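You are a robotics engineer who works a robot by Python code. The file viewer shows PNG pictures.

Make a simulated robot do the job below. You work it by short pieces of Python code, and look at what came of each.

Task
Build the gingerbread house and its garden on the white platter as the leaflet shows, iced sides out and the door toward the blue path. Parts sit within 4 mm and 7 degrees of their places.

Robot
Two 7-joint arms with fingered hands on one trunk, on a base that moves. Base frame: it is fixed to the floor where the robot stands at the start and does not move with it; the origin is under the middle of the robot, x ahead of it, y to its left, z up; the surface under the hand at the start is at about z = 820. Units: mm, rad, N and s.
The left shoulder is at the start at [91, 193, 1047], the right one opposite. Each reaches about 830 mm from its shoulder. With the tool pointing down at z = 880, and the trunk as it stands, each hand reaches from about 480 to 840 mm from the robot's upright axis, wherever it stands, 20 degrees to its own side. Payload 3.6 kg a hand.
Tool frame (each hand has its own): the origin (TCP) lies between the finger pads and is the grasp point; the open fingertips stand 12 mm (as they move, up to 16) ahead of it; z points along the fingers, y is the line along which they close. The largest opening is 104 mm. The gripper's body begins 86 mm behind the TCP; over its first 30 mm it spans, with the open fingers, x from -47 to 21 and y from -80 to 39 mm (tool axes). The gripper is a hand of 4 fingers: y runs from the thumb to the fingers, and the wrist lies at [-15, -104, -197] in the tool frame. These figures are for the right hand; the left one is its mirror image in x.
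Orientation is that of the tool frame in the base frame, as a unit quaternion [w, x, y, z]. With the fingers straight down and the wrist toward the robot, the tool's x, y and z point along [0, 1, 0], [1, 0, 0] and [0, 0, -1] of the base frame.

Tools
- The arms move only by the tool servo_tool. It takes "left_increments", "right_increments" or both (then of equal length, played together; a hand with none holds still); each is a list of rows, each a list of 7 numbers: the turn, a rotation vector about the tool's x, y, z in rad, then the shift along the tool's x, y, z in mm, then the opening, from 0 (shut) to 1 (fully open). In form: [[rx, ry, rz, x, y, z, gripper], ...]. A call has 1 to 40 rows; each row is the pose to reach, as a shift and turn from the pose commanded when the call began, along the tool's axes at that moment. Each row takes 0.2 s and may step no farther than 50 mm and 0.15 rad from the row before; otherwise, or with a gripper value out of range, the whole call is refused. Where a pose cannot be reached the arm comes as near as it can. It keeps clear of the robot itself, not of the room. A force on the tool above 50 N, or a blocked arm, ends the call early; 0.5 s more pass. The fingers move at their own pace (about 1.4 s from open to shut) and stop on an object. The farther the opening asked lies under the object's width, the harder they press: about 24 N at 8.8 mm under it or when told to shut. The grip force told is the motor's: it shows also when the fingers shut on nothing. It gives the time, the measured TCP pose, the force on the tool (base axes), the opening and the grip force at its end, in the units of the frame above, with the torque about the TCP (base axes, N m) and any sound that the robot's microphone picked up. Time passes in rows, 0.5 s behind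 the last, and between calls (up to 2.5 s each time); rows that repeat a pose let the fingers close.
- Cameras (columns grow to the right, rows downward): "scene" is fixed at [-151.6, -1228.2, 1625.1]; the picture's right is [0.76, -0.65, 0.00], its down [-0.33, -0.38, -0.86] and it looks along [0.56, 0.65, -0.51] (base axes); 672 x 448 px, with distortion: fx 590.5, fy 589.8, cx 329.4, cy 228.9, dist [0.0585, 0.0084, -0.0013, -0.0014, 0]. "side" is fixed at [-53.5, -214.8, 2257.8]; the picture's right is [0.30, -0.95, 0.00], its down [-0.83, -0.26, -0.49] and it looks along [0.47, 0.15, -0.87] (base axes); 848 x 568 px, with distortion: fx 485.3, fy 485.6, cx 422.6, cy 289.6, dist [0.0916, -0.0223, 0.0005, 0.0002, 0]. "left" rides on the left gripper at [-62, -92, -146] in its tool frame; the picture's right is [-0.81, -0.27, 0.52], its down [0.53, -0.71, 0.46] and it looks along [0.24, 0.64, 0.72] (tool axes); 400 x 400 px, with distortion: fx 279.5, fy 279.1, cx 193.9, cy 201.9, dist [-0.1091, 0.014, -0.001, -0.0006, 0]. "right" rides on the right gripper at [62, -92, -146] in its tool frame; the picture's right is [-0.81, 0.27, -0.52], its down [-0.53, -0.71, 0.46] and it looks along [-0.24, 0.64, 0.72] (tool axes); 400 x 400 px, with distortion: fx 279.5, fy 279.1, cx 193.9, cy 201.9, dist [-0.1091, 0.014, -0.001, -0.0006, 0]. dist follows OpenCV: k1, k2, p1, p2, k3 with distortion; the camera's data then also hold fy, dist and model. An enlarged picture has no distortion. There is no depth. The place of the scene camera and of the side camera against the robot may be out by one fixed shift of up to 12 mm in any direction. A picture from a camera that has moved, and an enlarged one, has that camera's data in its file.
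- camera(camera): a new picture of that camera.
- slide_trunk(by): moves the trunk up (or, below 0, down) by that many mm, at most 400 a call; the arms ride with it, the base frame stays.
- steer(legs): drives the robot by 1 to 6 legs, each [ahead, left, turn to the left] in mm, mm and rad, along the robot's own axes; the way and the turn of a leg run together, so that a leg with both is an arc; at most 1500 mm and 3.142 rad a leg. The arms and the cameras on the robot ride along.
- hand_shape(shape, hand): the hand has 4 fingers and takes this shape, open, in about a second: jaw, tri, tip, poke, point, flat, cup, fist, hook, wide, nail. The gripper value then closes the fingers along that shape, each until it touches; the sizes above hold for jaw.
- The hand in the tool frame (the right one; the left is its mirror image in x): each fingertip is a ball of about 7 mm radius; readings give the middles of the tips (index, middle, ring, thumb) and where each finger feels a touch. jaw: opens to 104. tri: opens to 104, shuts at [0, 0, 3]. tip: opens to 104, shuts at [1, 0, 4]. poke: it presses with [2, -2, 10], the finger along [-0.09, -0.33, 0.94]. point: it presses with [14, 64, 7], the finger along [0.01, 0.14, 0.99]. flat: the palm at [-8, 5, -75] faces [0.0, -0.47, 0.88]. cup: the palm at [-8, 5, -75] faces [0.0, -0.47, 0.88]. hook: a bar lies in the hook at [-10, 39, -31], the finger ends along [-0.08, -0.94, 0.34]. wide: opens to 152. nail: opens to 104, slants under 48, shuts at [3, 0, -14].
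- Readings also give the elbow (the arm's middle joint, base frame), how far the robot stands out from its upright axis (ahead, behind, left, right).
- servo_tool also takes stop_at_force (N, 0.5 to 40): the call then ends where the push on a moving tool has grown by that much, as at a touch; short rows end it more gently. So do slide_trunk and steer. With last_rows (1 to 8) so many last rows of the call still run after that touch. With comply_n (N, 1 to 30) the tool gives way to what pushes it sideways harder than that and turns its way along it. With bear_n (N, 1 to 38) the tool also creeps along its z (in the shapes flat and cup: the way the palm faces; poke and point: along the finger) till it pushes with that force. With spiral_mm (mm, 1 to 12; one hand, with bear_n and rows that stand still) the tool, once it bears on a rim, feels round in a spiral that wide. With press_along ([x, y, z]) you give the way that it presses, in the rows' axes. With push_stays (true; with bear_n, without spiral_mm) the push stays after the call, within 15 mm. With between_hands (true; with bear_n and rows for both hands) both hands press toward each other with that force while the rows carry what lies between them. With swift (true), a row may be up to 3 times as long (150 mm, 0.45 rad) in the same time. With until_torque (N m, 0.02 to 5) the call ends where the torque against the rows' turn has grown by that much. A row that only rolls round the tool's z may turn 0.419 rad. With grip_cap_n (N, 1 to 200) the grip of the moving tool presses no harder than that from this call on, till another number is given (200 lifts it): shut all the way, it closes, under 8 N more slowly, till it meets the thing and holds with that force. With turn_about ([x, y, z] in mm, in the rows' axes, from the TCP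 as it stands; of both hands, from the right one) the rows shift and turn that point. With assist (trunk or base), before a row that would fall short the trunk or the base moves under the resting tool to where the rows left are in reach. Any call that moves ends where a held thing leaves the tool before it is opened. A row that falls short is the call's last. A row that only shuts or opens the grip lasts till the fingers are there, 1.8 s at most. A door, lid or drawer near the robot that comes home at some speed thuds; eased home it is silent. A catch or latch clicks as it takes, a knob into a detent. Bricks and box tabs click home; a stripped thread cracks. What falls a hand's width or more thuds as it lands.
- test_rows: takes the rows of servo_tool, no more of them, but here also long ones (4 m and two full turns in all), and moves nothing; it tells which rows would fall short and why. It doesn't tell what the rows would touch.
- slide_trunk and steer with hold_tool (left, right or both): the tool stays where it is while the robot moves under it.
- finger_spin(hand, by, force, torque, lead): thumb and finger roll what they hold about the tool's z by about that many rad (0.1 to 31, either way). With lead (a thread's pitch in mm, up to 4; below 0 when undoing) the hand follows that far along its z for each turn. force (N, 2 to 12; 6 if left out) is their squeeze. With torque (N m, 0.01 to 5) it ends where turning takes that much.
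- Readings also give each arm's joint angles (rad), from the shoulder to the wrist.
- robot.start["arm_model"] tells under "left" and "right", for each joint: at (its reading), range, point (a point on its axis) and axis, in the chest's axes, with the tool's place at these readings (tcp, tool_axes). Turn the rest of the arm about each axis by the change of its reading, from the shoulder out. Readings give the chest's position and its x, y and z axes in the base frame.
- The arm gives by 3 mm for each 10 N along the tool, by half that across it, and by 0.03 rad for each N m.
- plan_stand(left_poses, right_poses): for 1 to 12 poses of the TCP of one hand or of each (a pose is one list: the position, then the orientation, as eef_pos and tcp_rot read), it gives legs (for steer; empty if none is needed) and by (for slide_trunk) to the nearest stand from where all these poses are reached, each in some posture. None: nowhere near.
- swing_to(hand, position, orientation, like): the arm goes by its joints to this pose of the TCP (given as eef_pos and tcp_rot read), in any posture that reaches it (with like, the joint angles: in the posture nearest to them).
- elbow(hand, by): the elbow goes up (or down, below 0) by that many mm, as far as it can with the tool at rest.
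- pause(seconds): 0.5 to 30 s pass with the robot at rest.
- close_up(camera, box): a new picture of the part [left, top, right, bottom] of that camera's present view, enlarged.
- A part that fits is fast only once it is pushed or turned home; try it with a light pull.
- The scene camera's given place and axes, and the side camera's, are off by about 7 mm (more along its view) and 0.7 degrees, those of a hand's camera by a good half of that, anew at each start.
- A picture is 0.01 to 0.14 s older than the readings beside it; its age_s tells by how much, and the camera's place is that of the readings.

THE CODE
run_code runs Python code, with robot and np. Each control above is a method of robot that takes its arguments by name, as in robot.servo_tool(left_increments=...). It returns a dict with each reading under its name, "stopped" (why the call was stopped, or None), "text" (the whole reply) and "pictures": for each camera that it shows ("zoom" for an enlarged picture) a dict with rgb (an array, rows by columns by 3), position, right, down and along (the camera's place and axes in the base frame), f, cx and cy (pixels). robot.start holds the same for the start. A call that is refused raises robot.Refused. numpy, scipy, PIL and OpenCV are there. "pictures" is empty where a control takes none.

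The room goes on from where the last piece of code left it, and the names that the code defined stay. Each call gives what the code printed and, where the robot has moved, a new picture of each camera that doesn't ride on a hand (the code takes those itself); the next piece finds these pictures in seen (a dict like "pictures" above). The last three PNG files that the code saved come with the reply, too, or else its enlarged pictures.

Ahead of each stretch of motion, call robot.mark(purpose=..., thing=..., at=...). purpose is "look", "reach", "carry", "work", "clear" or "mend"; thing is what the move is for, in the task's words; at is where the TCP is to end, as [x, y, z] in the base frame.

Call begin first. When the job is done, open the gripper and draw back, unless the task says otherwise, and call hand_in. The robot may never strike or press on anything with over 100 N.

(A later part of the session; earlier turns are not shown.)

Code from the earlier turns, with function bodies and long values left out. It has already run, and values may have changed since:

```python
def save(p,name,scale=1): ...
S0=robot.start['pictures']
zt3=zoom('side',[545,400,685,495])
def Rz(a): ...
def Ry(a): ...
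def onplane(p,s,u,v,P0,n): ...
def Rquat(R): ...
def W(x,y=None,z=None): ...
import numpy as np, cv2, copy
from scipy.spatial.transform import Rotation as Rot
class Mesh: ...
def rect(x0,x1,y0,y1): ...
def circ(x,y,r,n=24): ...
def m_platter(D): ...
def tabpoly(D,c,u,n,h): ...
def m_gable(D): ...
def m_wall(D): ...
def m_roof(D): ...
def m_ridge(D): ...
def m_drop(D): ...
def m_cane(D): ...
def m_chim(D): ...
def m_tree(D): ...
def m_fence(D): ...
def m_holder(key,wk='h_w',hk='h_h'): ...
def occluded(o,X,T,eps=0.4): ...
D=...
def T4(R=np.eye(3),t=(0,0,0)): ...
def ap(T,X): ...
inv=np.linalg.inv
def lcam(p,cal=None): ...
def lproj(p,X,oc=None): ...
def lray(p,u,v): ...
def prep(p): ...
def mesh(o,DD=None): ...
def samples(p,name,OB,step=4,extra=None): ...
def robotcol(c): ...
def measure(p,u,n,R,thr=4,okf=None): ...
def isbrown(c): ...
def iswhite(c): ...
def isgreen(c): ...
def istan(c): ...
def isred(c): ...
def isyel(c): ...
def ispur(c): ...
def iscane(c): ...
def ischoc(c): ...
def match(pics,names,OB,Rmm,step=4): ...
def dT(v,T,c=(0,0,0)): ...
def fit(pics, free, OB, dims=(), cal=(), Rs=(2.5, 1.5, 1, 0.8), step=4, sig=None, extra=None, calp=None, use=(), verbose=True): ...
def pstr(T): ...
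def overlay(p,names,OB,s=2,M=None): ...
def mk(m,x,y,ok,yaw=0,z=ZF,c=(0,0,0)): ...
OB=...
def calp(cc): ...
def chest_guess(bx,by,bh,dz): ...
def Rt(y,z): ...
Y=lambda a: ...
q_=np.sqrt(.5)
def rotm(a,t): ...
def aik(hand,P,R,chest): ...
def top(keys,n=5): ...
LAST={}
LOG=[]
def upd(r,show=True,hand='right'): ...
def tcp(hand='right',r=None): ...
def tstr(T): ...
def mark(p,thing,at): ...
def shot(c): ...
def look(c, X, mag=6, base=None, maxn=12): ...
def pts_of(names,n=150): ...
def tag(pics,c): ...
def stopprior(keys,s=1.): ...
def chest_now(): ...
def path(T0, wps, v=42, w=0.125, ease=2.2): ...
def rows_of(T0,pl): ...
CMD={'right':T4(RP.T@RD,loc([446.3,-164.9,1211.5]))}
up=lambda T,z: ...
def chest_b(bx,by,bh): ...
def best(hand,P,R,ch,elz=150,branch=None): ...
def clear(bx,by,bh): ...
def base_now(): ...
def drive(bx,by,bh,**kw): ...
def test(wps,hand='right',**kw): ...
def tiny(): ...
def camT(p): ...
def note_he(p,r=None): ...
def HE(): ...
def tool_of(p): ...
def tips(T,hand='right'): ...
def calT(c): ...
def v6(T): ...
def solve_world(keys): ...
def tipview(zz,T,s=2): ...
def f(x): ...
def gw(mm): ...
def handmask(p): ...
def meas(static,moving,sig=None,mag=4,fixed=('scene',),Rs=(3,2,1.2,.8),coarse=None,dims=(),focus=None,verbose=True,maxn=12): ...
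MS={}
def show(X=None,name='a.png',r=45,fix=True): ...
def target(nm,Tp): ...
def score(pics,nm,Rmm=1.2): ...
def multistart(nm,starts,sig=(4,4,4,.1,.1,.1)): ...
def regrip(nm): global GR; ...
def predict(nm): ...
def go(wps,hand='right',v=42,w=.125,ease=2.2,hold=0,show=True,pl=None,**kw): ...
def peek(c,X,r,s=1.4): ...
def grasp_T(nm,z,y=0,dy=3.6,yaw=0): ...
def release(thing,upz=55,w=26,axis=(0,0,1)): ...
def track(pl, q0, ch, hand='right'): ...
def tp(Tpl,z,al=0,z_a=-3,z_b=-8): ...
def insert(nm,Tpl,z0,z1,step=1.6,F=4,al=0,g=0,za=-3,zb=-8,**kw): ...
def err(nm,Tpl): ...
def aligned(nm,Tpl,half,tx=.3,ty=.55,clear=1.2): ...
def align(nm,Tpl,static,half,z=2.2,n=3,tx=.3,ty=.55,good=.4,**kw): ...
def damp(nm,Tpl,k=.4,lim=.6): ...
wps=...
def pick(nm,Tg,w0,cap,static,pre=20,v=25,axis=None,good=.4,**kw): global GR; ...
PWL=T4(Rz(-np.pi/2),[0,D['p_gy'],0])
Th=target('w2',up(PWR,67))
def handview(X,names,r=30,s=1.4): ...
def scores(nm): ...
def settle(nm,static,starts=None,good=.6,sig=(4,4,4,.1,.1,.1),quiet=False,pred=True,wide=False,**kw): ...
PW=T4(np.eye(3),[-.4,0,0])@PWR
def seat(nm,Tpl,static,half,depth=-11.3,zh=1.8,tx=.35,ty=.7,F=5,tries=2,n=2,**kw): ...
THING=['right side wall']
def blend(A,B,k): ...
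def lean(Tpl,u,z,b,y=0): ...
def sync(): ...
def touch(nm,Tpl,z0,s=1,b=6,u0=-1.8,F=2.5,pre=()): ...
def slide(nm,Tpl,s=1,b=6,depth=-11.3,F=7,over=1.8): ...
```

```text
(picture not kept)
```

```python
def slide(nm,Tpl,s=1,b=6,depth=-11.3,F=7,over=2.0):
    t=err(nm,Tpl)[0]; u0=s*t[0]; z0=t[2]; us=np.linspace(u0,over,4)[1:]; pl=[(u,z0-.4*(i+1),b) for i,u in enumerate(us)]; z=z0-1.2
    pl+=[(over,z-1,b),(over*.7,z-2.2,b*.9),(over*.3,z-3.6,b*.7),(0,z-5.1,b*.45),(0,z-6.7,b*.2)]; z-=6.7
    pl+=[(0,zz,0) for zz in np.arange(z-1.7,depth-3.5,-1.7)]
    r=go(None,pl=[(target(nm,lean(Tpl,s*u,z,s*bb)),0) for u,z,bb in pl],stop_at_force=F)
    if r['stopped']: sync()
    return r
slide('w2',PW); T=settle('w2',['plat','gF','gB'],good=.45); tiny()
```

```text
t=74.2  [1.0 -56.8 38.2 | yaw -89.0 p 1.9 r -1.4] F [ 1.4 -0.4  2. ] M [-0.03, -0.03, 0.06] w 3.6 gf 18.3
w2 [-1.2 -57.8 -12.0 | yaw 89.9 p 2.7 r -0.2] {'h': 0.77, 'sc': 0.53, 'si': 0.46} tool [1.7 -55.9 37.6 | yaw -89.1 p 1.8 r -1.4] slip [-2.9 0.9 -0.2 | yaw 0.1 p 2.4 r -0.4]
at 74 s; pictures: scene, side, n.png
```

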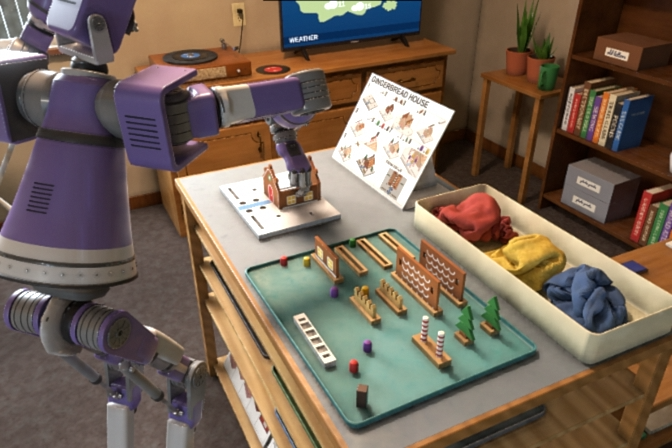

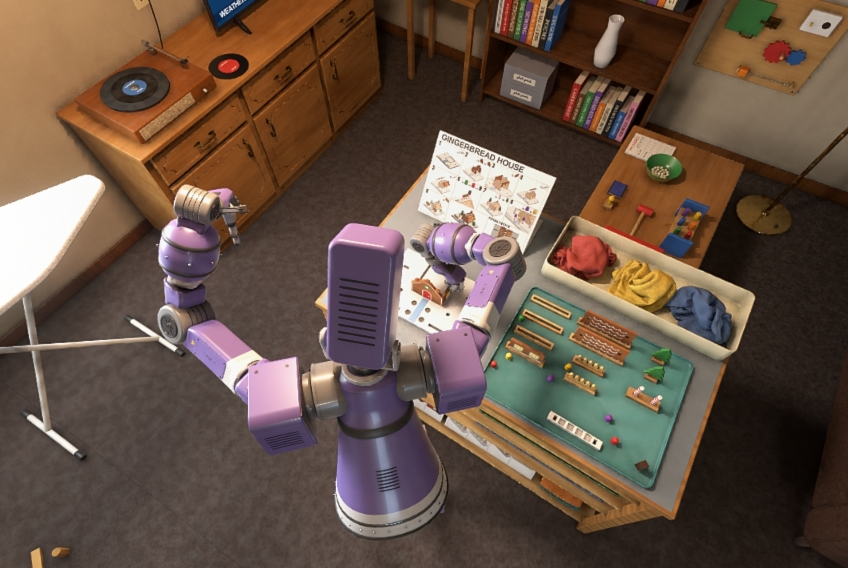

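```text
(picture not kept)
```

```python
def check(names,sig=(2,2,2,.04,.04,.04),maxn=1):
    X=pts_of(names); F=look('scene',X,base=S0['scene'],maxn=maxn)+look('side',X,base=S0['side'],maxn=maxn); old={n:OB[n]['T'].copy() for n in names}
    fit(F,{n:list(sig) for n in names},OB,Rs=(2,1.2,.8),step=3); return F
T=MS['T']; release('right side wall')
Tg=grasp_T('w1',48,y=3,dy=1); mark('reach','left side wall',Tg[:3,3])
go([(up(T,28),gw(26)),(T4(T[:3,:3],T[:3,3]+[0,-20,62]),gw(26)),(T4(Y(-70),[-10,-150,115]),gw(26)),(T4(Y(-8),Tg[:3,3]+[5,25,62]),gw(26)),(up(Tg,36),gw(26))])
T=meas(['w1','hw1','y1','hw2','gr','hgF'],[],verbose=False)
OB['w2']['T']=tp(PW,-11.5); F=check(['w2','gF','gB'])
T=pick('w1',Tg,24,18,['hw2','hw1','y1','hgF','gr'])
THING[0]='left side wall'; PW=T4(np.eye(3),[(OB['gF']['T'][0,3]+OB['gB']['T'][0,3])/2,0,0])@PWL
mark('carry','left side wall',target('w1',up(PW,-12))[:3,3]); Th=target('w1',up(PW,68))
wps=[(up(T,24),0),(T4(Rz(-.15)@T[:3,:3],T[:3,3]+[5,25,75]),0),(T4(Y(-55),[-25,-170,178]),0),(T4(Y(-88),[0,-20,190]),0),(T4(Th[:3,:3],[0,60,168]),0),(Th,0)]
print(test(wps+[(target('w1',up(PW,-12)),0)])); tiny()
```

```text
t=75.9  [0.7 -55.9 35.9 | yaw -89.1 p 1.9 r -1.5] F [ 0.  -0.1  0.2] M [0.0, 0.03, 0.05] w 26.0 gf 0.0
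t=78.4  [-37.5 -241.7 108.3 | yaw -39.6 p -0.0 r -0.3] F [0.1 0.2 0.1] M [-0.03, 0.02, 0.02] w 26.3 gf 0.0
w2 [-0.9 -56.8 -12.1 | yaw 90.0 p 1.1 r 0.0] sd [0.2, 0.33, 0.17, 0.55, 0.24, 0.2] {'scene': '114/149 0.09', 'side': '106/118 0.29'}
gF [-60.3 -0.5 -11.5 | yaw -0.3 p 0.1 r -0.1] sd [0.11, 0.13, 0.14, 0.13, 0.14, 0.1] {'scene': '305/339 0.21', 'side': '308/320 0.16'}
gB [59.9 0.5 -11.1 | yaw -179.5 p 0.0 r 0.0] sd [0.22, 0.16, 0.42, 0.18, 0.22, 0.15] {'scene': '64/336 0.10', 'side': '290/308 0.16'}
t=80.7  [-36.5 -244.5 109.6 | yaw -39.1 p -0.0 r -0.3] F [-0.1  0.4  0.3] M [0.0, -0.01, 0.02] w 0.0 gf 17.9
  tips [[9.1, 1.9, 4.1], [-9.5, 2.6, 3.2], [-25.0, -7.3, -58.4], [-0.1, -4.1, 1.7]] [[9.3, 3.7, 3.4], [-10.0, 3.6, 2.5], None, [-1.1, -4.4, 2.6]]
Traceback (most recent call last):
  File "code58", line 9, in <module>
    T=pick('w1',Tg,24,18,['hw2','hw1','y1','hgF','gr'])
  File "code50", line 6, in pick
    GR=inv(Tg)@OB[nm]['T']; return settle(nm,static,yaws=(0,),good=good,**kw)
                                   ~~~~~~^^^^^^^^^^^^^^^^^^^^^^^^^^^^^^^^^^^^
  File "code53", line 9, in settle
    T=meas(static,[nm],fixed=('scene','side'),Rs=(2,),verbose=False,sig=[.01]*3+[1e-4]*3,**kw)
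TypeError: meas() got an unexpected keyword argument 'yaws'
at 81 s; pictures: scene, side, 590_zoom.png, 591_zoom.png, 592_zoom.png
```

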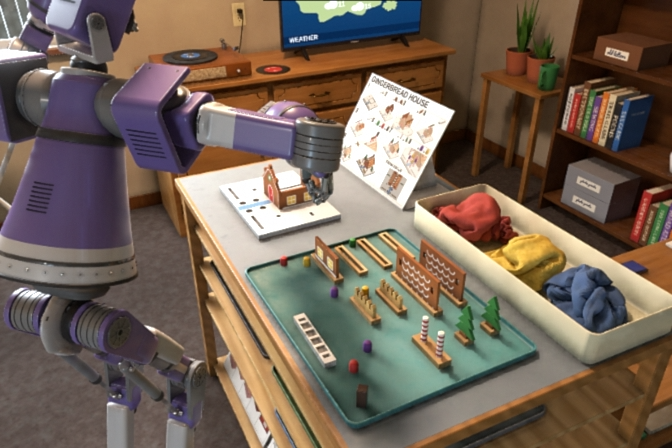

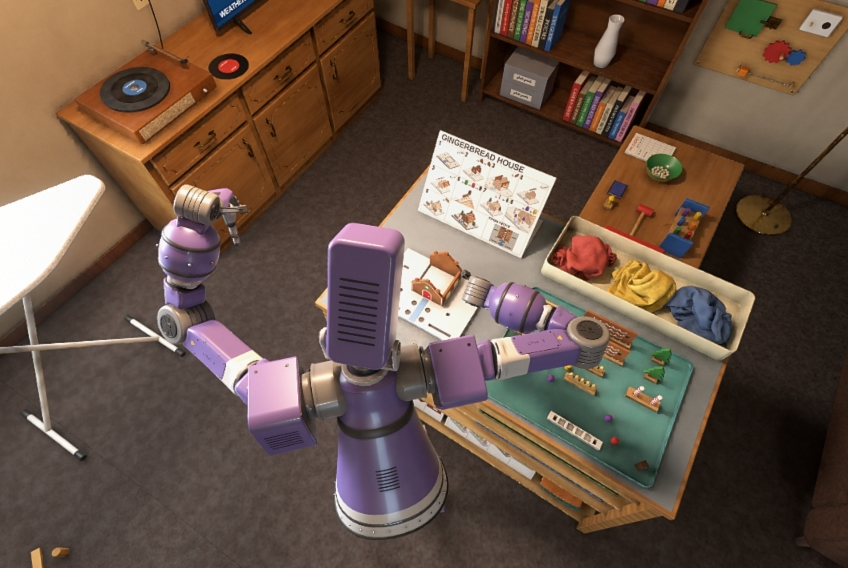

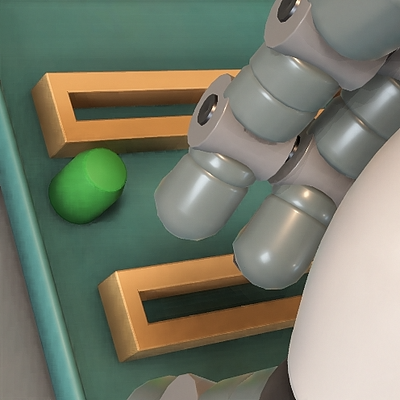

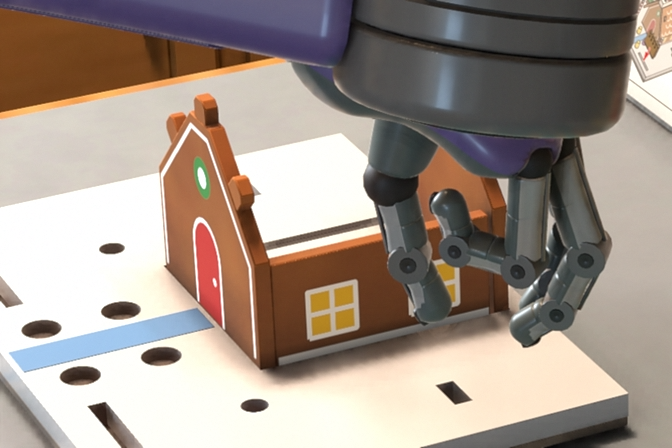

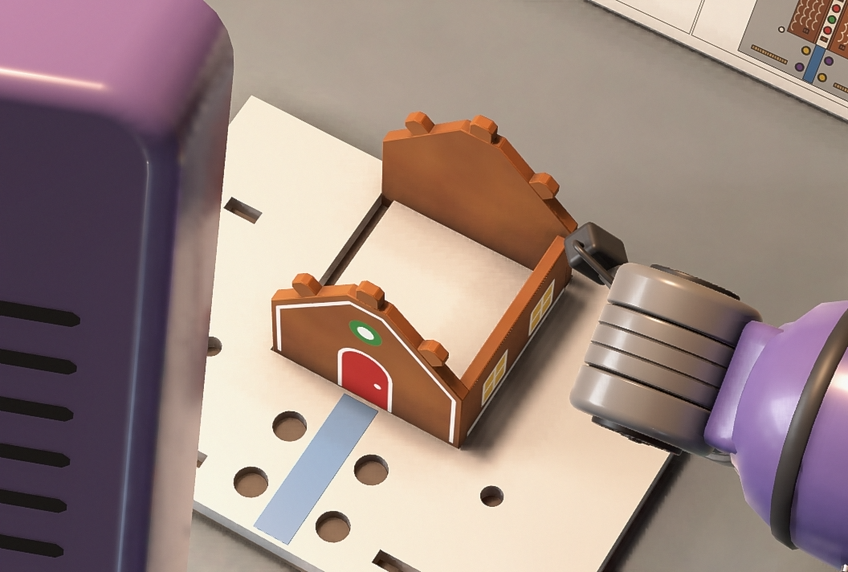

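```python
for l in LOG[-3:]:
    t=l['text']; print([x for x in t.split('\n') if not x.startswith(('left_','right_eef','right_tcp','right_contact','right_ft','right_grip','right_shape','right_fingert','right_touch','chest axes','stands'))]); print()
tiny()
```

```text
['clock: 78.4', 'right_joint angles: [2.302, 1.672, -2.185, 2.508, -2.311, 1.861, -0.866]', 'right_elbow: [499.2, -438.8, 1196.1]', 'right hand out of reach, approached as far as the arm can: row 10 (row 10: joint 4 at its end (1 is at the shoulder); short by 12.0 mm and 0.07 rad)', "right joints allow a turn about the tool's z of: [4.538, 0.0]", 'trunk travel left (down, up): [-445.0, 91.0]', 'robot x, y, heading: [198.1, -25.8, 0.52]', 'chest position: [232.4, -5.6, 1225.2]']

['clock: 79.0', 'right_joint angles: [2.299, 1.688, -2.18, 2.51, -2.321, 1.855, -0.888]', 'right_elbow: [491.7, -439.6, 1198.3]', 'right hand out of reach, approached as far as the arm can: row 1 (row 1: joint 4 at its end (1 is at the shoulder); short by 6.0 mm and 0.017 rad)', "right joints allow a turn about the tool's z of: [4.538, 0.0]", 'trunk travel left (down, up): [-445.0, 91.0]', 'robot x, y, heading: [198.1, -25.8, 0.52]', 'chest position: [232.1, -5.9, 1225.2]']

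['clock: 80.7', 'right_mean force: [-0.02, 0.35, 0.05]', 'right_joint angles: [2.299, 1.688, -2.18, 2.51, -2.321, 1.855, -0.887]', 'right_elbow: [496.4, -436.4, 1198.4]', "right joints allow a turn about the tool's z of: [4.538, 0.0]", 'trunk travel left (down, up): [-445.0, 91.0]', 'robot x, y, heading: [198.1, -25.8, 0.52]', 'chest position: [232.1, -5.9, 1225.2]']
at 81 s; pictures: n.png
```

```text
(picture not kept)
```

```python
class Short(Exception): pass
def go(wps,hand='right',v=42,w=.125,ease=2.2,hold=0,show=True,pl=None,**kw):
    pl=pl or path(CMD[hand],wps,v,w,ease); pl=pl+[pl[-1]]*hold
    for i in range(0,len(pl),40):
        part=pl[i:i+40]; r=robot.servo_tool(**{hand+'_increments':rows_of(CMD[hand],part)},**kw)
        st=r['stopped']
        if st: r['stopped']=st[:18]+(' force' if 'changed by as much' in st else st[18:300])
        upd(r,show or bool(st),hand); CMD[hand]=part[-1][0]
        for x in r['text'].split('\n'):
            if 'sound' in x.lower() or 'heard' in x.lower(): print(x)
            if 'out of reach' in x or 'short by' in x: CMD[hand]=tcp(hand); raise Short(x)
        if st:
            CMD[hand]=tcp(hand)
            if 'changed by as much' not in st: raise Short(st)
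            break
    return r
def fam(P,R,ch,elz=170):
    o=aik('right',P,R,ch)
    if o is None: return -1,None,None
    Q,mg,El=o; mg=np.where((El[:,2]>elz)&(Q[:,5]>0)&(Q[:,2]<0.3)&(Q[:,1]>0.1)&(Q[:,0]>0),mg,-1); i=mg.argmax(); return mg[i],Q[i],El[i]
th=np.radians(20); c_,s_=np.cos(th),np.sin(th)
OPS=dict(wLp=([-71,-360,33],Y(0)),wLp2=([-71,-360,100],Y(0)),wLq=([0,56,36],Y(-90)),wLq2=([0,40,175],Y(-90)),rdp=([-210,-578,0],Y(0)),rdp180=([-210,-578,0],Y(180)),rdq=([0,0,125],Y(-90)),
 rRp=([58,-468,30],Rt([1,0,0],[0,-c_,-s_])),rRq=([-74,-42,78],Rt([0,q_,-q_],[c_,-q_*s_,-q_*s_])),rLp=([58,-616,30],Rt([1,0,0],[0,c_,-s_])),rLq=([-74,42,78],Rt([0,-q_,-q_],[c_,q_*s_,-q_*s_])))
TAB={}
for bx in(-520,-550,-580,-610,-650,-690):
  for by in range(-500,51,50):
    for bh in(-.3,0,.2,.4,.6,.8,1.):
        if clear(bx,by,bh)<36: continue
        ch=chest_b(bx,by,bh); TAB[(bx,by,bh)]={k:fam(*OPS[k],ch)[0] for k in OPS}
top(['wLp','wLp2','wLq','wLq2'],4); top(['wLp','wLp2','wLq','wLq2','rdp','rdq'],4); top(['wLp','wLp2','wLq','wLq2','rdp180','rdq'],3); top(['rRp','rRq'],4); top(['rLp','rLq'],4); tiny()
```

```text
['wLp', 'wLp2', 'wLq', 'wLq2']
   (-520, 50, 0.2) [0.52, 0.44, 0.34, 0.29]
   (-610, 50, 1.0) [0.6, 0.5, 0.29, 0.41]
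   (-550, 50, 1.0) [0.42, 0.42, 0.27, 0.4]
   (-520, 0, 0.4) [0.36, 0.28, 0.36, 0.26]
['wLp', 'wLp2', 'wLq', 'wLq2', 'rdp', 'rdq']
   (-520, 50, 0.2) [0.52, 0.44, 0.34, 0.29, 0.71, 0.33]
   (-520, 0, 0.4) [0.36, 0.28, 0.36, 0.26, 0.71, 0.3]
   (-550, 50, 0.2) [0.61, 0.53, 0.26, 0.28, 0.73, 0.33]
   (-520, 50, 0.4) [0.48, 0.34, 0.35, 0.25, 0.77, 0.28]
['wLp', 'wLp2', 'wLq', 'wLq2', 'rdp180', 'rdq']
   (-520, 50, 0.2) [0.52, 0.44, 0.34, 0.29, 0.43, 0.33]
   (-520, 0, 0.4) [0.36, 0.28, 0.36, 0.26, 0.76, 0.3]
   (-550, 50, 0.2) [0.61, 0.53, 0.26, 0.28, 0.26, 0.33]
['rRp', 'rRq']
   (-690, -500, 1.0) [0.29, 0.32]
   (-650, -450, 0.8) [0.32, 0.26]
   (-690, -350, 0.6) [0.31, 0.26]
   (-650, -500, 1.0) [0.29, 0.25]
['rLp', 'rLq']
   (-550, -350, 1.0) [0.23, 0.32]
   (-520, -350, 1.0) [0.14, 0.22]
   (-550, -300, 0.8) [-0.06, 0.05]
   (-580, -350, 1.0) [-0.07, 0.34]
at 81 s; pictures: n.png
```

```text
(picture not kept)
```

```python
b=(-528,10,.42); print(clear(*b),{k:round(float(fam(*OPS[k],chest_b(*b))[0]),2) for k in OPS})
mark('mend','left side wall',Tg[:3,3])
drive(*b); CMD['right']=tool_of(shot('right'))
def pick(nm,Tg,w0,cap,static,pre=20,v=25,axis=None,good=.4,**kw):
    a=np.array([0,0,1.]) if axis is None else np.array(axis)
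    go([(T4(np.eye(3),a*pre)@Tg,gw(w0)),(Tg,gw(w0))],v=v,show=False)
    go([(Tg,0)],grip_cap_n=cap); print('  tips',LAST['right_fingertips'],LAST.get('right_touch'))
    return settle(nm,static,good=good,pred=False,**kw)
wps=[(T4(Y(-10),Tg[:3,3]+[0,25,62]),gw(26)),(up(Tg,36),gw(26))]
over=[(T4(Y(-10),[-65,-330,110]),0),(T4(Y(-55),[-25,-170,178]),0),(T4(Y(-88),[0,-20,190]),0),(T4(Y(-90),[0,58,168]),0),(T4(Y(-90),[0,56,36]),0)]
t=test(wps+[(Tg,0)]+over); print(t)
if t.startswith('every'):
    mark('reach','left side wall',Tg[:3,3]); go(wps); T=meas(['w1','hw1','y1','hw2','gr','hgF'],[])
    T=pick('w1',Tg,24,18,['hw2','hw1','y1','hgF','gr'])
tiny()
```

```text
56.81930612169083 {'wLp': 0.41, 'wLp2': 0.33, 'wLq': 0.35, 'wLq2': 0.26, 'rdp': 0.74, 'rdp180': 0.67, 'rdq': 0.28, 'rRp': 0.14, 'rRq': -1.0, 'rLp': -1.0, 'rLq': 0.17}
t=82.8  [-97.0 -246.3 108.9 | yaw -58.3 p 0.0 r -0.2] F [ 0.2  0.1 -0.1] M [-0.04, 0.0, -0.02] w 0.0 gf 18.1
base [-531.51, 8.732, 0.419]
every row is in reach
t=85.2  [-73.2 -358.0 67.7 | yaw -0.2 p 0.1 r 0.4] F [-0.   0.1 -0.8] M [-0.05, -0.02, 0.0] w 25.9 gf 0.1
tool [-71.4 -357.7 68.7 | yaw -0.3 p 0.3 r 0.1] camoff [ 1.1 -1.3 -1.1] [-0.28, 0.01, -0.08]
t=87.7  [-70.0 -360.7 31.7 | yaw 0.2 p -0.4 r -0.0] F [0.1 0.1 0.5] M [0.05, -0.01, 0.02] w 3.4 gf 17.8
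  tips [[9.1, 5.4, 4.1], [-8.7, 6.0, 3.1], [-25.3, -7.6, -58.6], [0.5, -11.1, 3.1]] [[9.3, 1.3, 4.4], [-8.8, 1.8, 2.5], None, [0.1, -6.0, 2.9]]
w1 [-71.2 -362.5 -14.0 | yaw 0.6 p -1.2 r -0.4] {'h': 0.96, 'sc': 0.71, 'si': 0.39} tool [-69.1 -360.6 31.9 | yaw 0.1 p -0.4 r -0.1] slip [0.3 -0.4 0.5 | yaw 0.7 p -1.2 r -0.4]
at 88 s; pictures: scene, side, n.png
```

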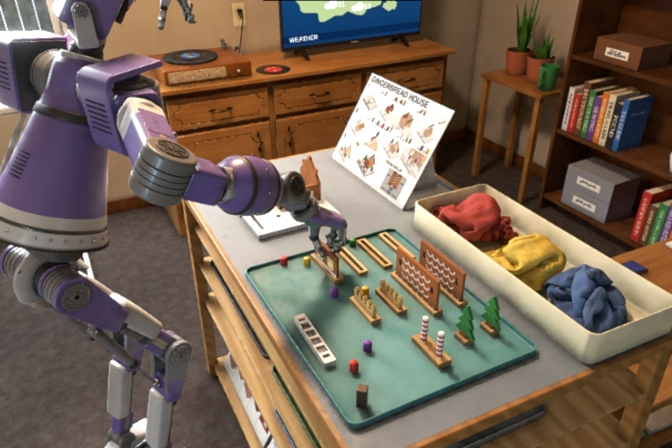

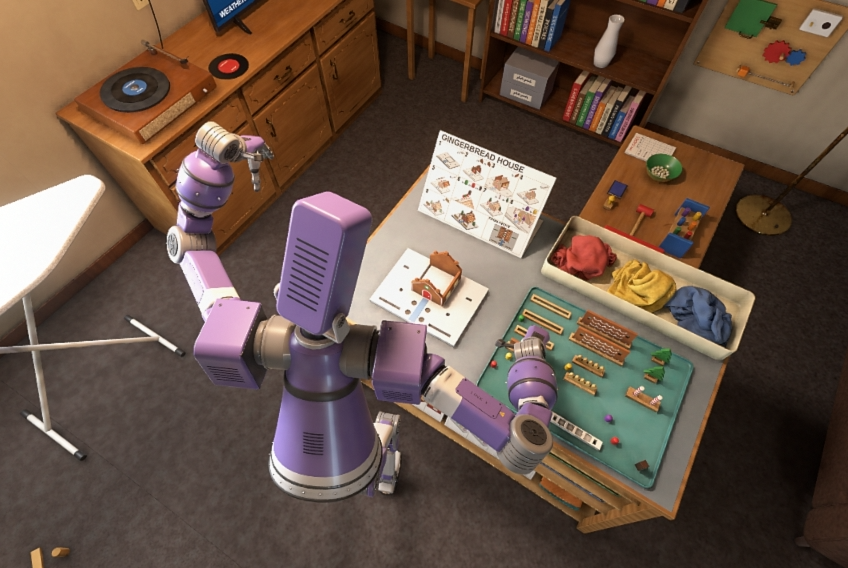

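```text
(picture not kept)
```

```python
THING[0]='left side wall'; PW=T4(np.eye(3),[(OB['gF']['T'][0,3]+OB['gB']['T'][0,3])/2,0,0])@PWL
mark('carry','left side wall',target('w1',up(PW,-12))[:3,3]); Th=target('w1',up(PW,68))
wps=[(up(T,24),0),(T4(Rz(-.15)@T[:3,:3],T[:3,3]+[5,25,75]),0),(T4(Y(-55),[-25,-170,176]),0),(T4(Y(-86),[0,-20,186]),0),(T4(Th[:3,:3],[Th[0,3],58,168]),0),(T4(Th[:3,:3],Th[:3,3]+[0,3,22]),0),(Th,0)]
go(wps); print(LAST['right_joint angles'])
T=settle('w1',['plat','gF','gB','w2']); show()
```

```text
t=91.8  [0.2 52.7 115.7 | yaw -90.5 p 0.8 r 0.2] F [-0.3 -1.1 -0.2] M [0.0, 0.0, 0.02] w 2.1 gf 17.8
[2.19, 0.382, -2.094, 1.461, -1.415, 1.782, -0.152]
w1 [-0.3 57.4 67.6 | yaw -88.8 p 2.3 r -0.8] {'h': 0.9, 'sc': 0.61, 'si': 0.33} tool [1.2 53.0 114.4 | yaw -90.6 p 0.9 r 0.4] slip [-1.2 -0.2 -0.9 | yaw 1.2 p 2.2 r -0.9]
at 92 s; pictures: scene, side, a.png
```

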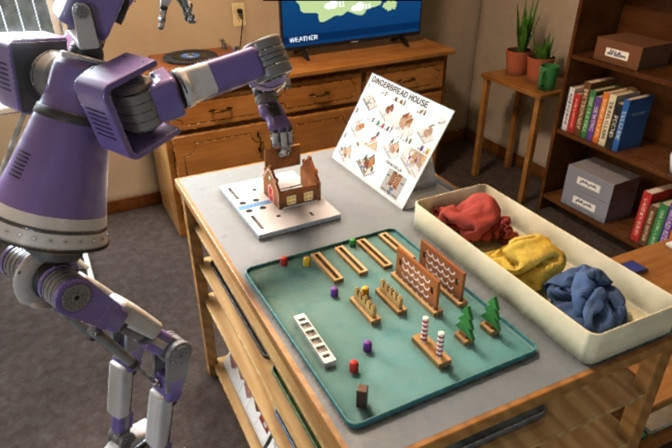

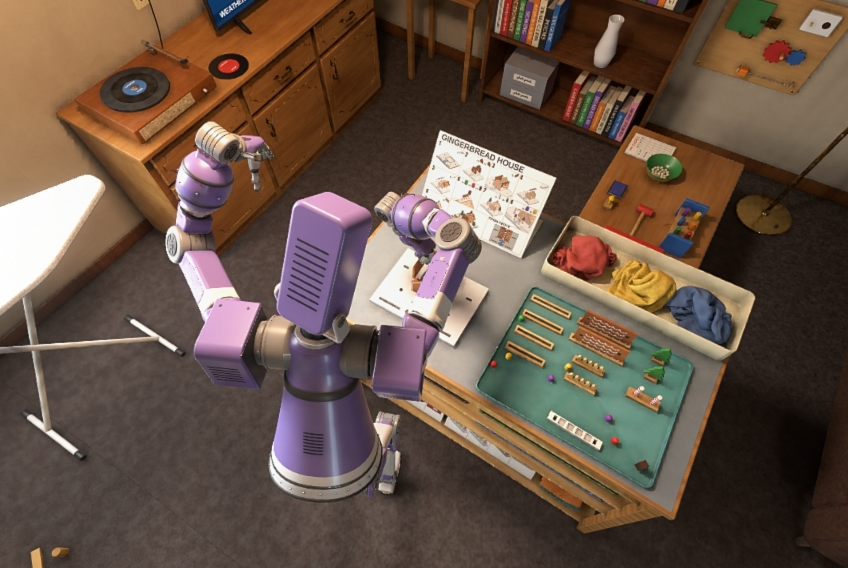

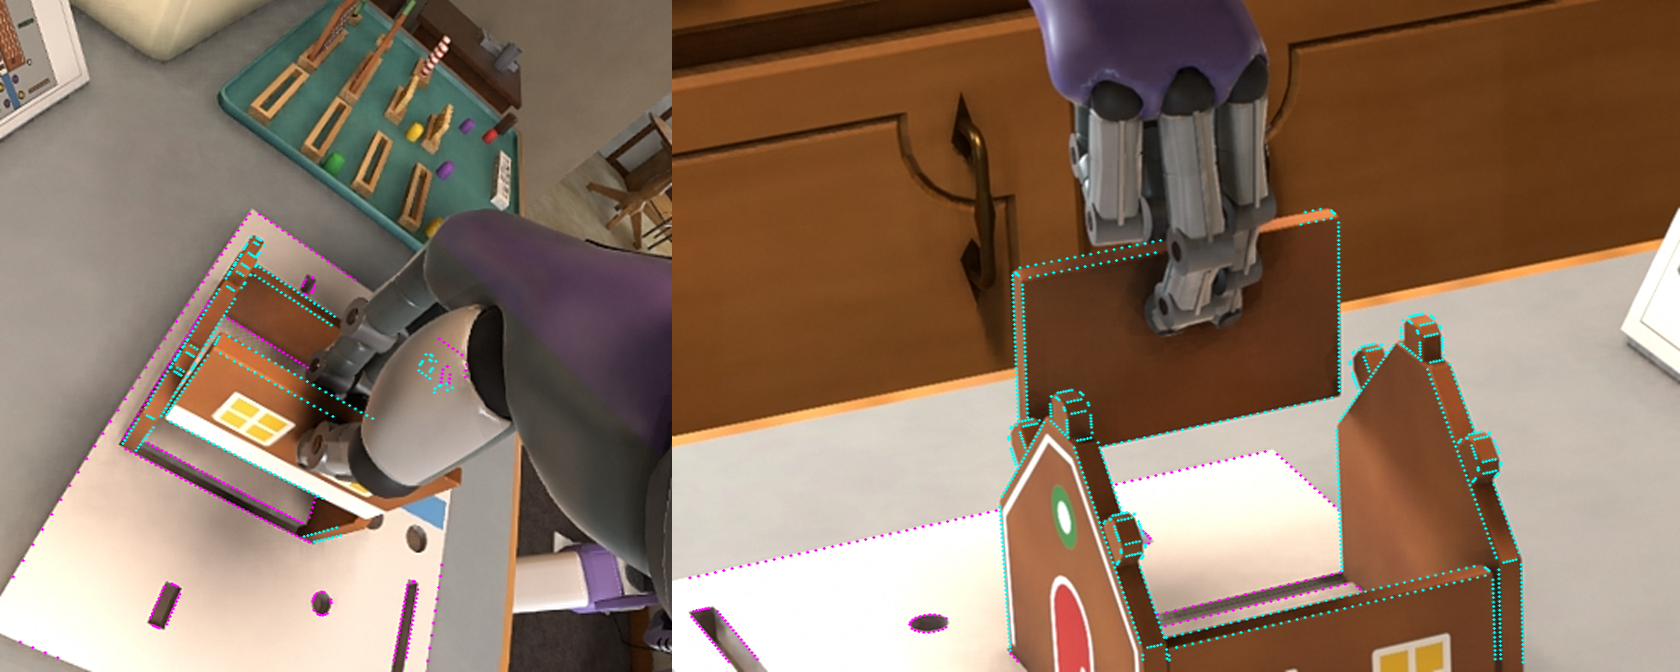

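```python
pre=[(66,3),(63.5,3.5),(61,4),(58,4.5),(54,5),(49,5.5),(44,6),(39,6),(34,6),(29,6),(24,6),(19,6),(14,6),(10,6),(7,6),(5,6)]
touch('w1',PW,3.4,pre=pre,u0=-2.3,F=3); T=settle('w1',['plat','gF','gB','w2'],good=.5); tiny()
```

```text
t=97.5 STOP:stopped in row 23  force [-0.8 49.5 45.8 | yaw -91.7 p 4.5 r 0.9] F [-0.9 -0.   0.3] M [-0.02, 0.05, -0.07] w 1.6 gf 18.5
w1 [-0.6 59.9 0.4 | yaw -88.0 p 7.7 r 0.2] {'h': 0.84, 'sc': 0.62, 'si': 0.14} tool [-0.4 50.7 46.4 | yaw -91.7 p 4.6 r 1.1] slip [-1.8 0.7 0.3 | yaw 1.9 p 1.8 r 0.0]
at 98 s; pictures: scene, side, n.png
```

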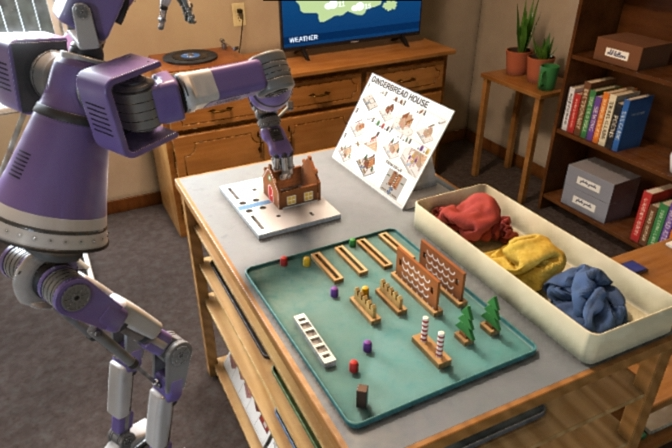

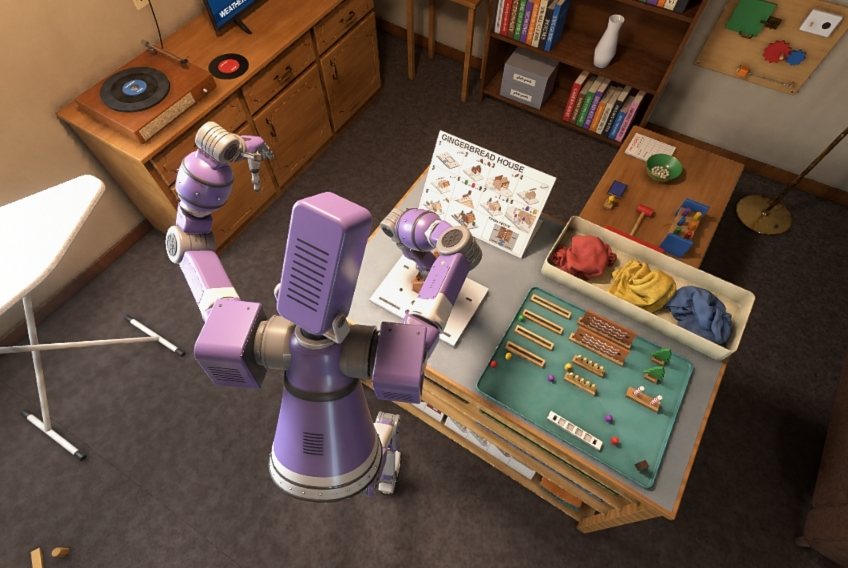

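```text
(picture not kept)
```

```python
slide('w1',PW,b=7,over=2.3); T=settle('w1',['plat','gF','gB','w2'],good=.45); tiny()
```

```text
t=100.8 STOP:stopped in row 12  force [-2.3 53.9 34.9 | yaw -93.8 p -2.9 r 1.4] F [-0.7 -0.3  1. ] M [-0.0, 0.05, -0.03] w 1.6 gf 18.0
w1 [1.6 53.2 -11.8 | yaw -89.8 p -3.9 r 0.2] {'h': 0.84, 'sc': 0.81, 'si': 0.3} tool [-2.1 53.6 35.2 | yaw -93.8 p -2.9 r 1.5] slip [3.5 3.6 -0.3 | yaw 0.4 p -4.3 r 0.1]
at 101 s; pictures: scene, side, n.png
```

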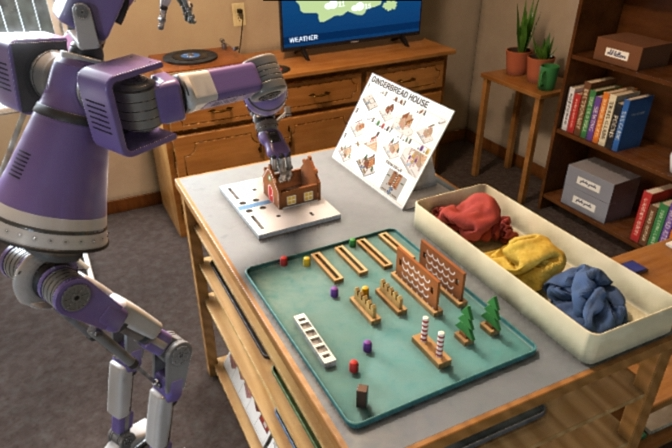

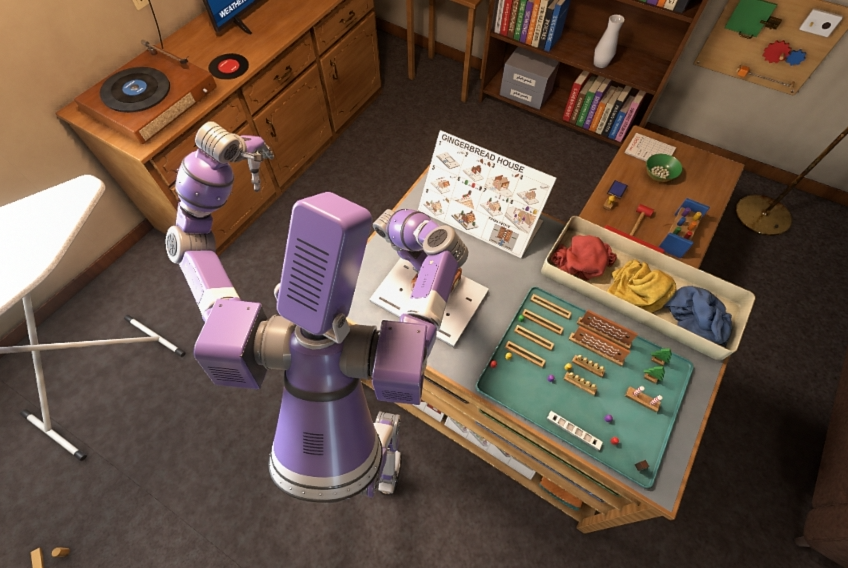

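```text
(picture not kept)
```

```python
T=MS['T']; release('left side wall')
Tg=grasp_T('rd',13.8,dy=1); mark('reach','ridge',Tg[:3,3])
wps=[(up(T,30),gw(26)),(up(T,75),gw(26)),(T4(Y(-88),[0,20,150]),gw(30)),(T4(Y(-60),[-15,-170,150]),gw(35)),(T4(Y(-10),[-170,-510,85]),gw(35)),(up(Tg,32),gw(35))]
t=test(wps+[(Tg,.3)]); print(t)
if t.startswith('every'):
    go(wps)
    T=meas(['rd','p1','f1','hf1','p2','y2'],[],focus=Tg[:3,3]+[60,0,0])
    M=fit(MS['H'],{'rd':[1,1,.3,.003,.003,.01]},OB,dims=['d_w','d_hw','d_hy','d_hl','d_p','d_s','d_l'],Rs=(1,.6),step=5); print({k:round(D[k],2) for k in D if k[:2]=='d_'})
    OB['w1']['T']=tp(PW,-11.5); check(['w1','w2','gF','gB'])
    print('rim',[onplane(zt3,1.8,u,v,W(0,0,-4),np.array([0,0,1.])) for u,v in[(600,650)]][0:0],[ (lambda o,d:o+d*(-4-o[2])/d[2])(*lray(zt3,u/1.8,v/1.8)) for u,v in[(500,585),(500,597),(496,608)]])
    show(fix=False)
```

```text
t=102.4  [-2.0 54.0 34.5 | yaw -93.6 p -2.9 r 1.5] F [0.1 0.  0. ] M [-0.02, -0.0, 0.0] w 25.3 gf 0.1
right hand would fall short: row 17, 18, 19 (row 17: joint 7 at its end (1 is at the shoulder); short by 10.0 mm and 0.017 rad; another posture of the arm reaches the last pose; with assist the robot looks for a place from which the rows are in reach)
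at 102 s; pictures: scene, side
```

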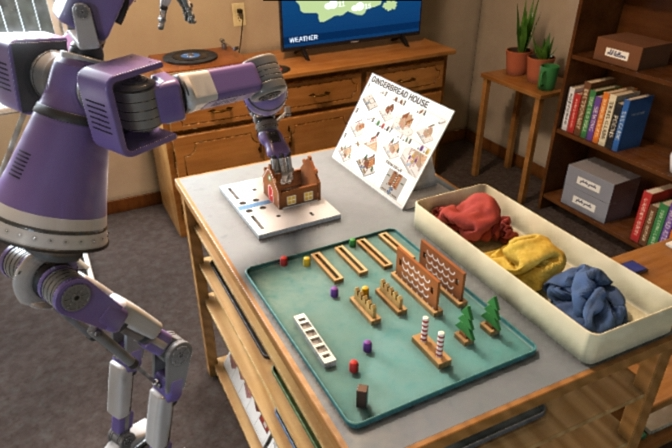

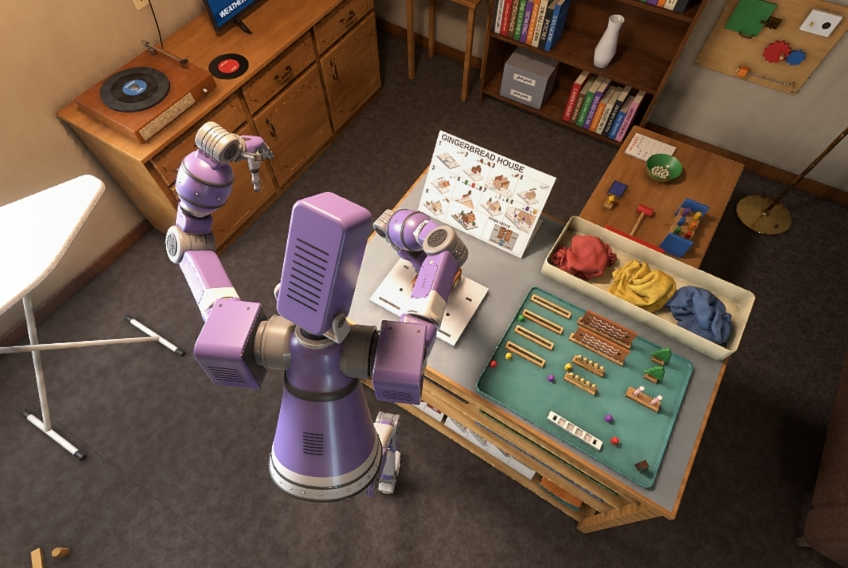

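```python
Tg=grasp_T('rd',13.8,dy=0,yaw=180); mark('reach','ridge',Tg[:3,3])
wps=[(up(T,30),gw(26)),(up(T,75),gw(26)),(T4(Y(-97),[0,20,150]),gw(30)),(T4(Y(-120),[-25,-170,150]),gw(35)),(T4(Y(-172),[-175,-510,85]),gw(35)),(up(Tg,32),gw(35))]
t=test(wps+[(Tg,.3)]); print(t)
if t.startswith('every'):
    go(wps)
    T=meas(['rd','p1','f1','hf1','p2','re2','ch'],[],focus=Tg[:3,3]+[0,-40,0])
    M=fit(MS['H'],{'rd':[1,1,.3,.003,.003,.01]},OB,dims=['d_w','d_hw','d_hy','d_hl','d_p','d_s','d_l'],Rs=(1,.6),step=5); print({k:round(D[k],2) for k in D if k[:2]=='d_'})
    OB['w1']['T']=tp(PW,-11.5); check(['w1','w2','gF','gB'])
    print('rim',[ (lambda o,d:o+d*(-4-o[2])/d[2])(*lray(zt3,u/1.8,v/1.8)) for u,v in[(500,585),(500,597),(496,608)]])
    show(fix=False)
```

```text
right hand would fall short: row 12, 13, 14, 15, 16, 17, 18, 19, 20, 21 (row 12: joint 3, 6 at its end (1 is at the shoulder); short by 16.0 mm and 0.035 rad; another posture of the arm reaches the last pose; with assist the robot looks for a place from which the rows are in reach)
at 102 s; pictures: scene, side
```

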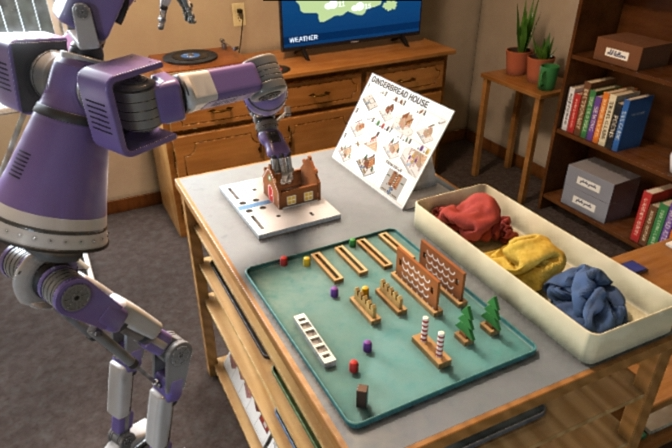

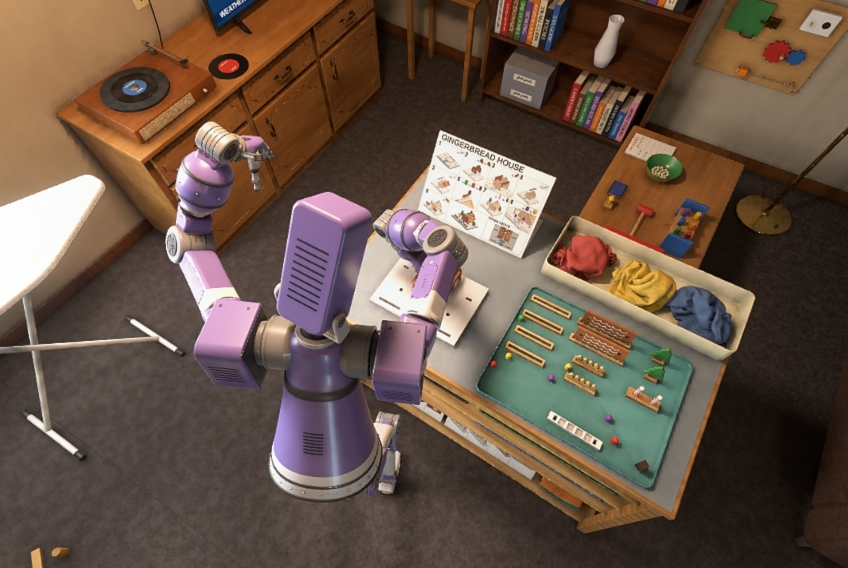

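```python
head=[(up(T,30),gw(26)),(up(T,75),gw(26)),(T4(Y(-92),[0,20,142]),gw(30))]
cands={}
for i,(mid1,mid2) in enumerate([((-100,[-5,-130,125]),(-150,[-100,-430,80])),((-85,[0,-130,125]),(-120,[-80,-450,75])),((-90,[0,-130,120]),(-100,[-110,-480,75])),((-130,[20,-130,125]),(-175,[-60,-420,75]))]):
    cands[i]=head+[(T4(Y(mid1[0]),mid1[1]),gw(35)),(T4(Y(mid2[0]),mid2[1]),gw(35)),(up(Tg,32),gw(35))]
    print(i,test(cands[i]+[(Tg,.3)])[:150])
Tg0=grasp_T('rd',13.8,dy=1)
for i,(mid1,mid2) in enumerate([((-80,[-5,-130,125]),(-50,[-100,-430,110])),((-60,[0,-130,140]),(-5,[-60,-420,90]))]):
    cands[10+i]=head+[(T4(Y(mid1[0]),mid1[1]),gw(35)),(T4(Y(mid2[0]),mid2[1]),gw(35)),(up(Tg0,32),gw(35))]
    print(10+i,test(cands[10+i]+[(Tg0,.3)])[:150])
for TT in(Tg,Tg0):
    Q,mg,El=aik('right',TT[:3,3],TT[:3,:3],chest_now()); k=np.nonzero((mg>0.05)&(Q[:,5]>0)&(Q[:,1]>0)&(El[:,2]>120))[0]
    for j in k[::5]: print(Q[j].round(2).tolist(),round(mg[j],2),El[j])
    print()
```

```text
0 every row is in reach
1 every row is in reach
2 every row is in reach
3 every row is in reach
10 right hand would fall short: row 19, 20, 21, 22, 23 (row 19: joint 7 at its end (1 is at the shoulder); short by 4.0 mm and 0.017 rad; another posture
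11 right hand would fall short: row 18, 19, 20, 21, 22, 23 (row 18: joint 7 at its end (1 is at the shoulder); short by 23.0 mm and 0.017 rad; another po
[1.71, 0.87, 2.15, 1.07, 0.87, 1.27, -1.29] 0.41 [-135.1 -301.8  310.3]
[1.94, 0.98, 2.28, 1.07, 0.52, 1.15, -1.14] 0.29 [-142.5 -322.9  348.8]
[2.19, 1.09, 2.37, 1.07, 0.14, 1.09, -0.94] 0.2 [-162.2 -348.9  379.1]
[2.48, 1.22, 2.41, 1.07, -0.26, 1.1, -0.74] 0.16 [-191.6 -376.6  397.6]
[2.91, 1.34, 2.3, 1.07, -0.63, 1.18, -0.55] 0.06 [-227.3 -402.7  402.1]
[-0.73, 1.22, 0.74, 1.07, -1.7, 1.74, -0.32] 0.27 [-337.  -442.5  319. ]
[-0.44, 1.1, 0.77, 1.07, -2.01, 1.91, -0.37] 0.09 [-350.3 -434.1  277.4]
[1.01, 0.69, 1.67, 1.07, 1.85, 1.83, -1.41] 0.18 [-193.7 -290.7  188.4]
[1.23, 0.72, 1.83, 1.07, 1.54, 1.64, -1.43] 0.37 [-163.7 -283.8  220.5]
[1.45, 0.77, 1.98, 1.07, 1.25, 1.46, -1.4] 0.55 [-143.4 -286.5  260. ]
[1.67, 0.85, 2.13, 1.07, 0.93, 1.3, -1.32] 0.44 [-135.2 -298.4  302. ]
[-0.85, 2.0, -0.75, 1.07, -0.02, 1.09, -0.86] 0.3 [-172.9 -360.   388.1]
[-0.52, 1.87, -0.75, 1.07, -0.41, 1.13, -0.66] 0.62 [-205.4 -387.4  401.2]
[0.03, 1.76, -0.98, 1.07, -0.77, 1.23, -0.49] 0.62 [-242.4 -412.   399.8]
[1.1, 1.71, -1.74, 1.07, -1.1, 1.38, -0.38] 0.62 [-279.6 -430.7  384.1]
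[1.97, 1.79, -2.29, 1.07, -1.4, 1.55, -0.32] 0.27 [-312.5 -441.3  356.1]
[2.41, 1.92, -2.41, 1.07, -1.7, 1.74, -0.32] 0.16 [-337.  -442.5  319. ]
[2.7, 2.04, -2.37, 1.07, -2.01, 1.91, -0.37] 0.09 [-350.3 -434.1  277.4]

[1.36, 1.0, 2.31, 1.44, 2.41, 1.7, 0.98] 0.26 [-181.3 -343.3  270.3]
[1.71, 1.14, 2.28, 1.44, 2.15, 1.52, 0.83] 0.29 [-184.2 -366.1  326.6]
[2.23, 1.27, 2.06, 1.44, 1.91, 1.31, 0.72] 0.5 [-207.4 -390.3  377.3]
[-1.1, 0.7, 0.99, 1.44, -0.9, 0.54, 2.13] 0.06 [-506.1 -431.4  345.3]
[-0.86, 0.59, 1.11, 1.44, -1.3, 0.76, 2.31] 0.3 [-523.9 -412.7  290.2]
[-0.62, 0.51, 1.26, 1.44, -1.58, 0.99, 2.35] 0.54 [-521.  -389.9  233.9]
[-0.37, 0.46, 1.42, 1.44, -1.82, 1.23, 2.31] 0.69 [-497.8 -365.7  183.2]
[-0.13, 0.44, 1.58, 1.44, -2.06, 1.45, 2.22] 0.56 [-457.1 -342.9  144.2]
[0.12, 0.46, 1.74, 1.44, -2.31, 1.64, 2.09] 0.36 [-403.7 -324.4  121.7]
[1.14, 0.88, 2.27, 1.44, 2.65, 1.81, 1.14] 0.19 [-193.9 -328.   225.8]
[-0.91, 1.87, -1.08, 1.44, 1.91, 1.31, 0.72] 0.24 [-207.4 -390.3  377.3]
[-0.09, 1.81, -1.6, 1.44, 1.67, 1.08, 0.66] 0.75 [-248.1 -413.1  416.3]
[0.7, 1.88, -2.1, 1.44, 1.41, 0.84, 0.67] 0.47 [-301.4 -431.6  438.9]
[1.19, 2.01, -2.29, 1.44, 1.07, 0.62, 0.79] 0.28 [-360.9 -443.7  442.4]
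[1.53, 2.16, -2.31, 1.44, 0.52, 0.44, 1.12] 0.26 [-419.4 -447.8  426.3]
[1.8, 2.31, -2.25, 1.44, -0.26, 0.41, 1.69] 0.26 [-469.8 -443.5  392.6]
[2.05, 2.44, -2.15, 1.44, -0.9, 0.54, 2.13] 0.13 [-506.1 -431.4  345.3]
at 102 s; pictures: scene, side
```

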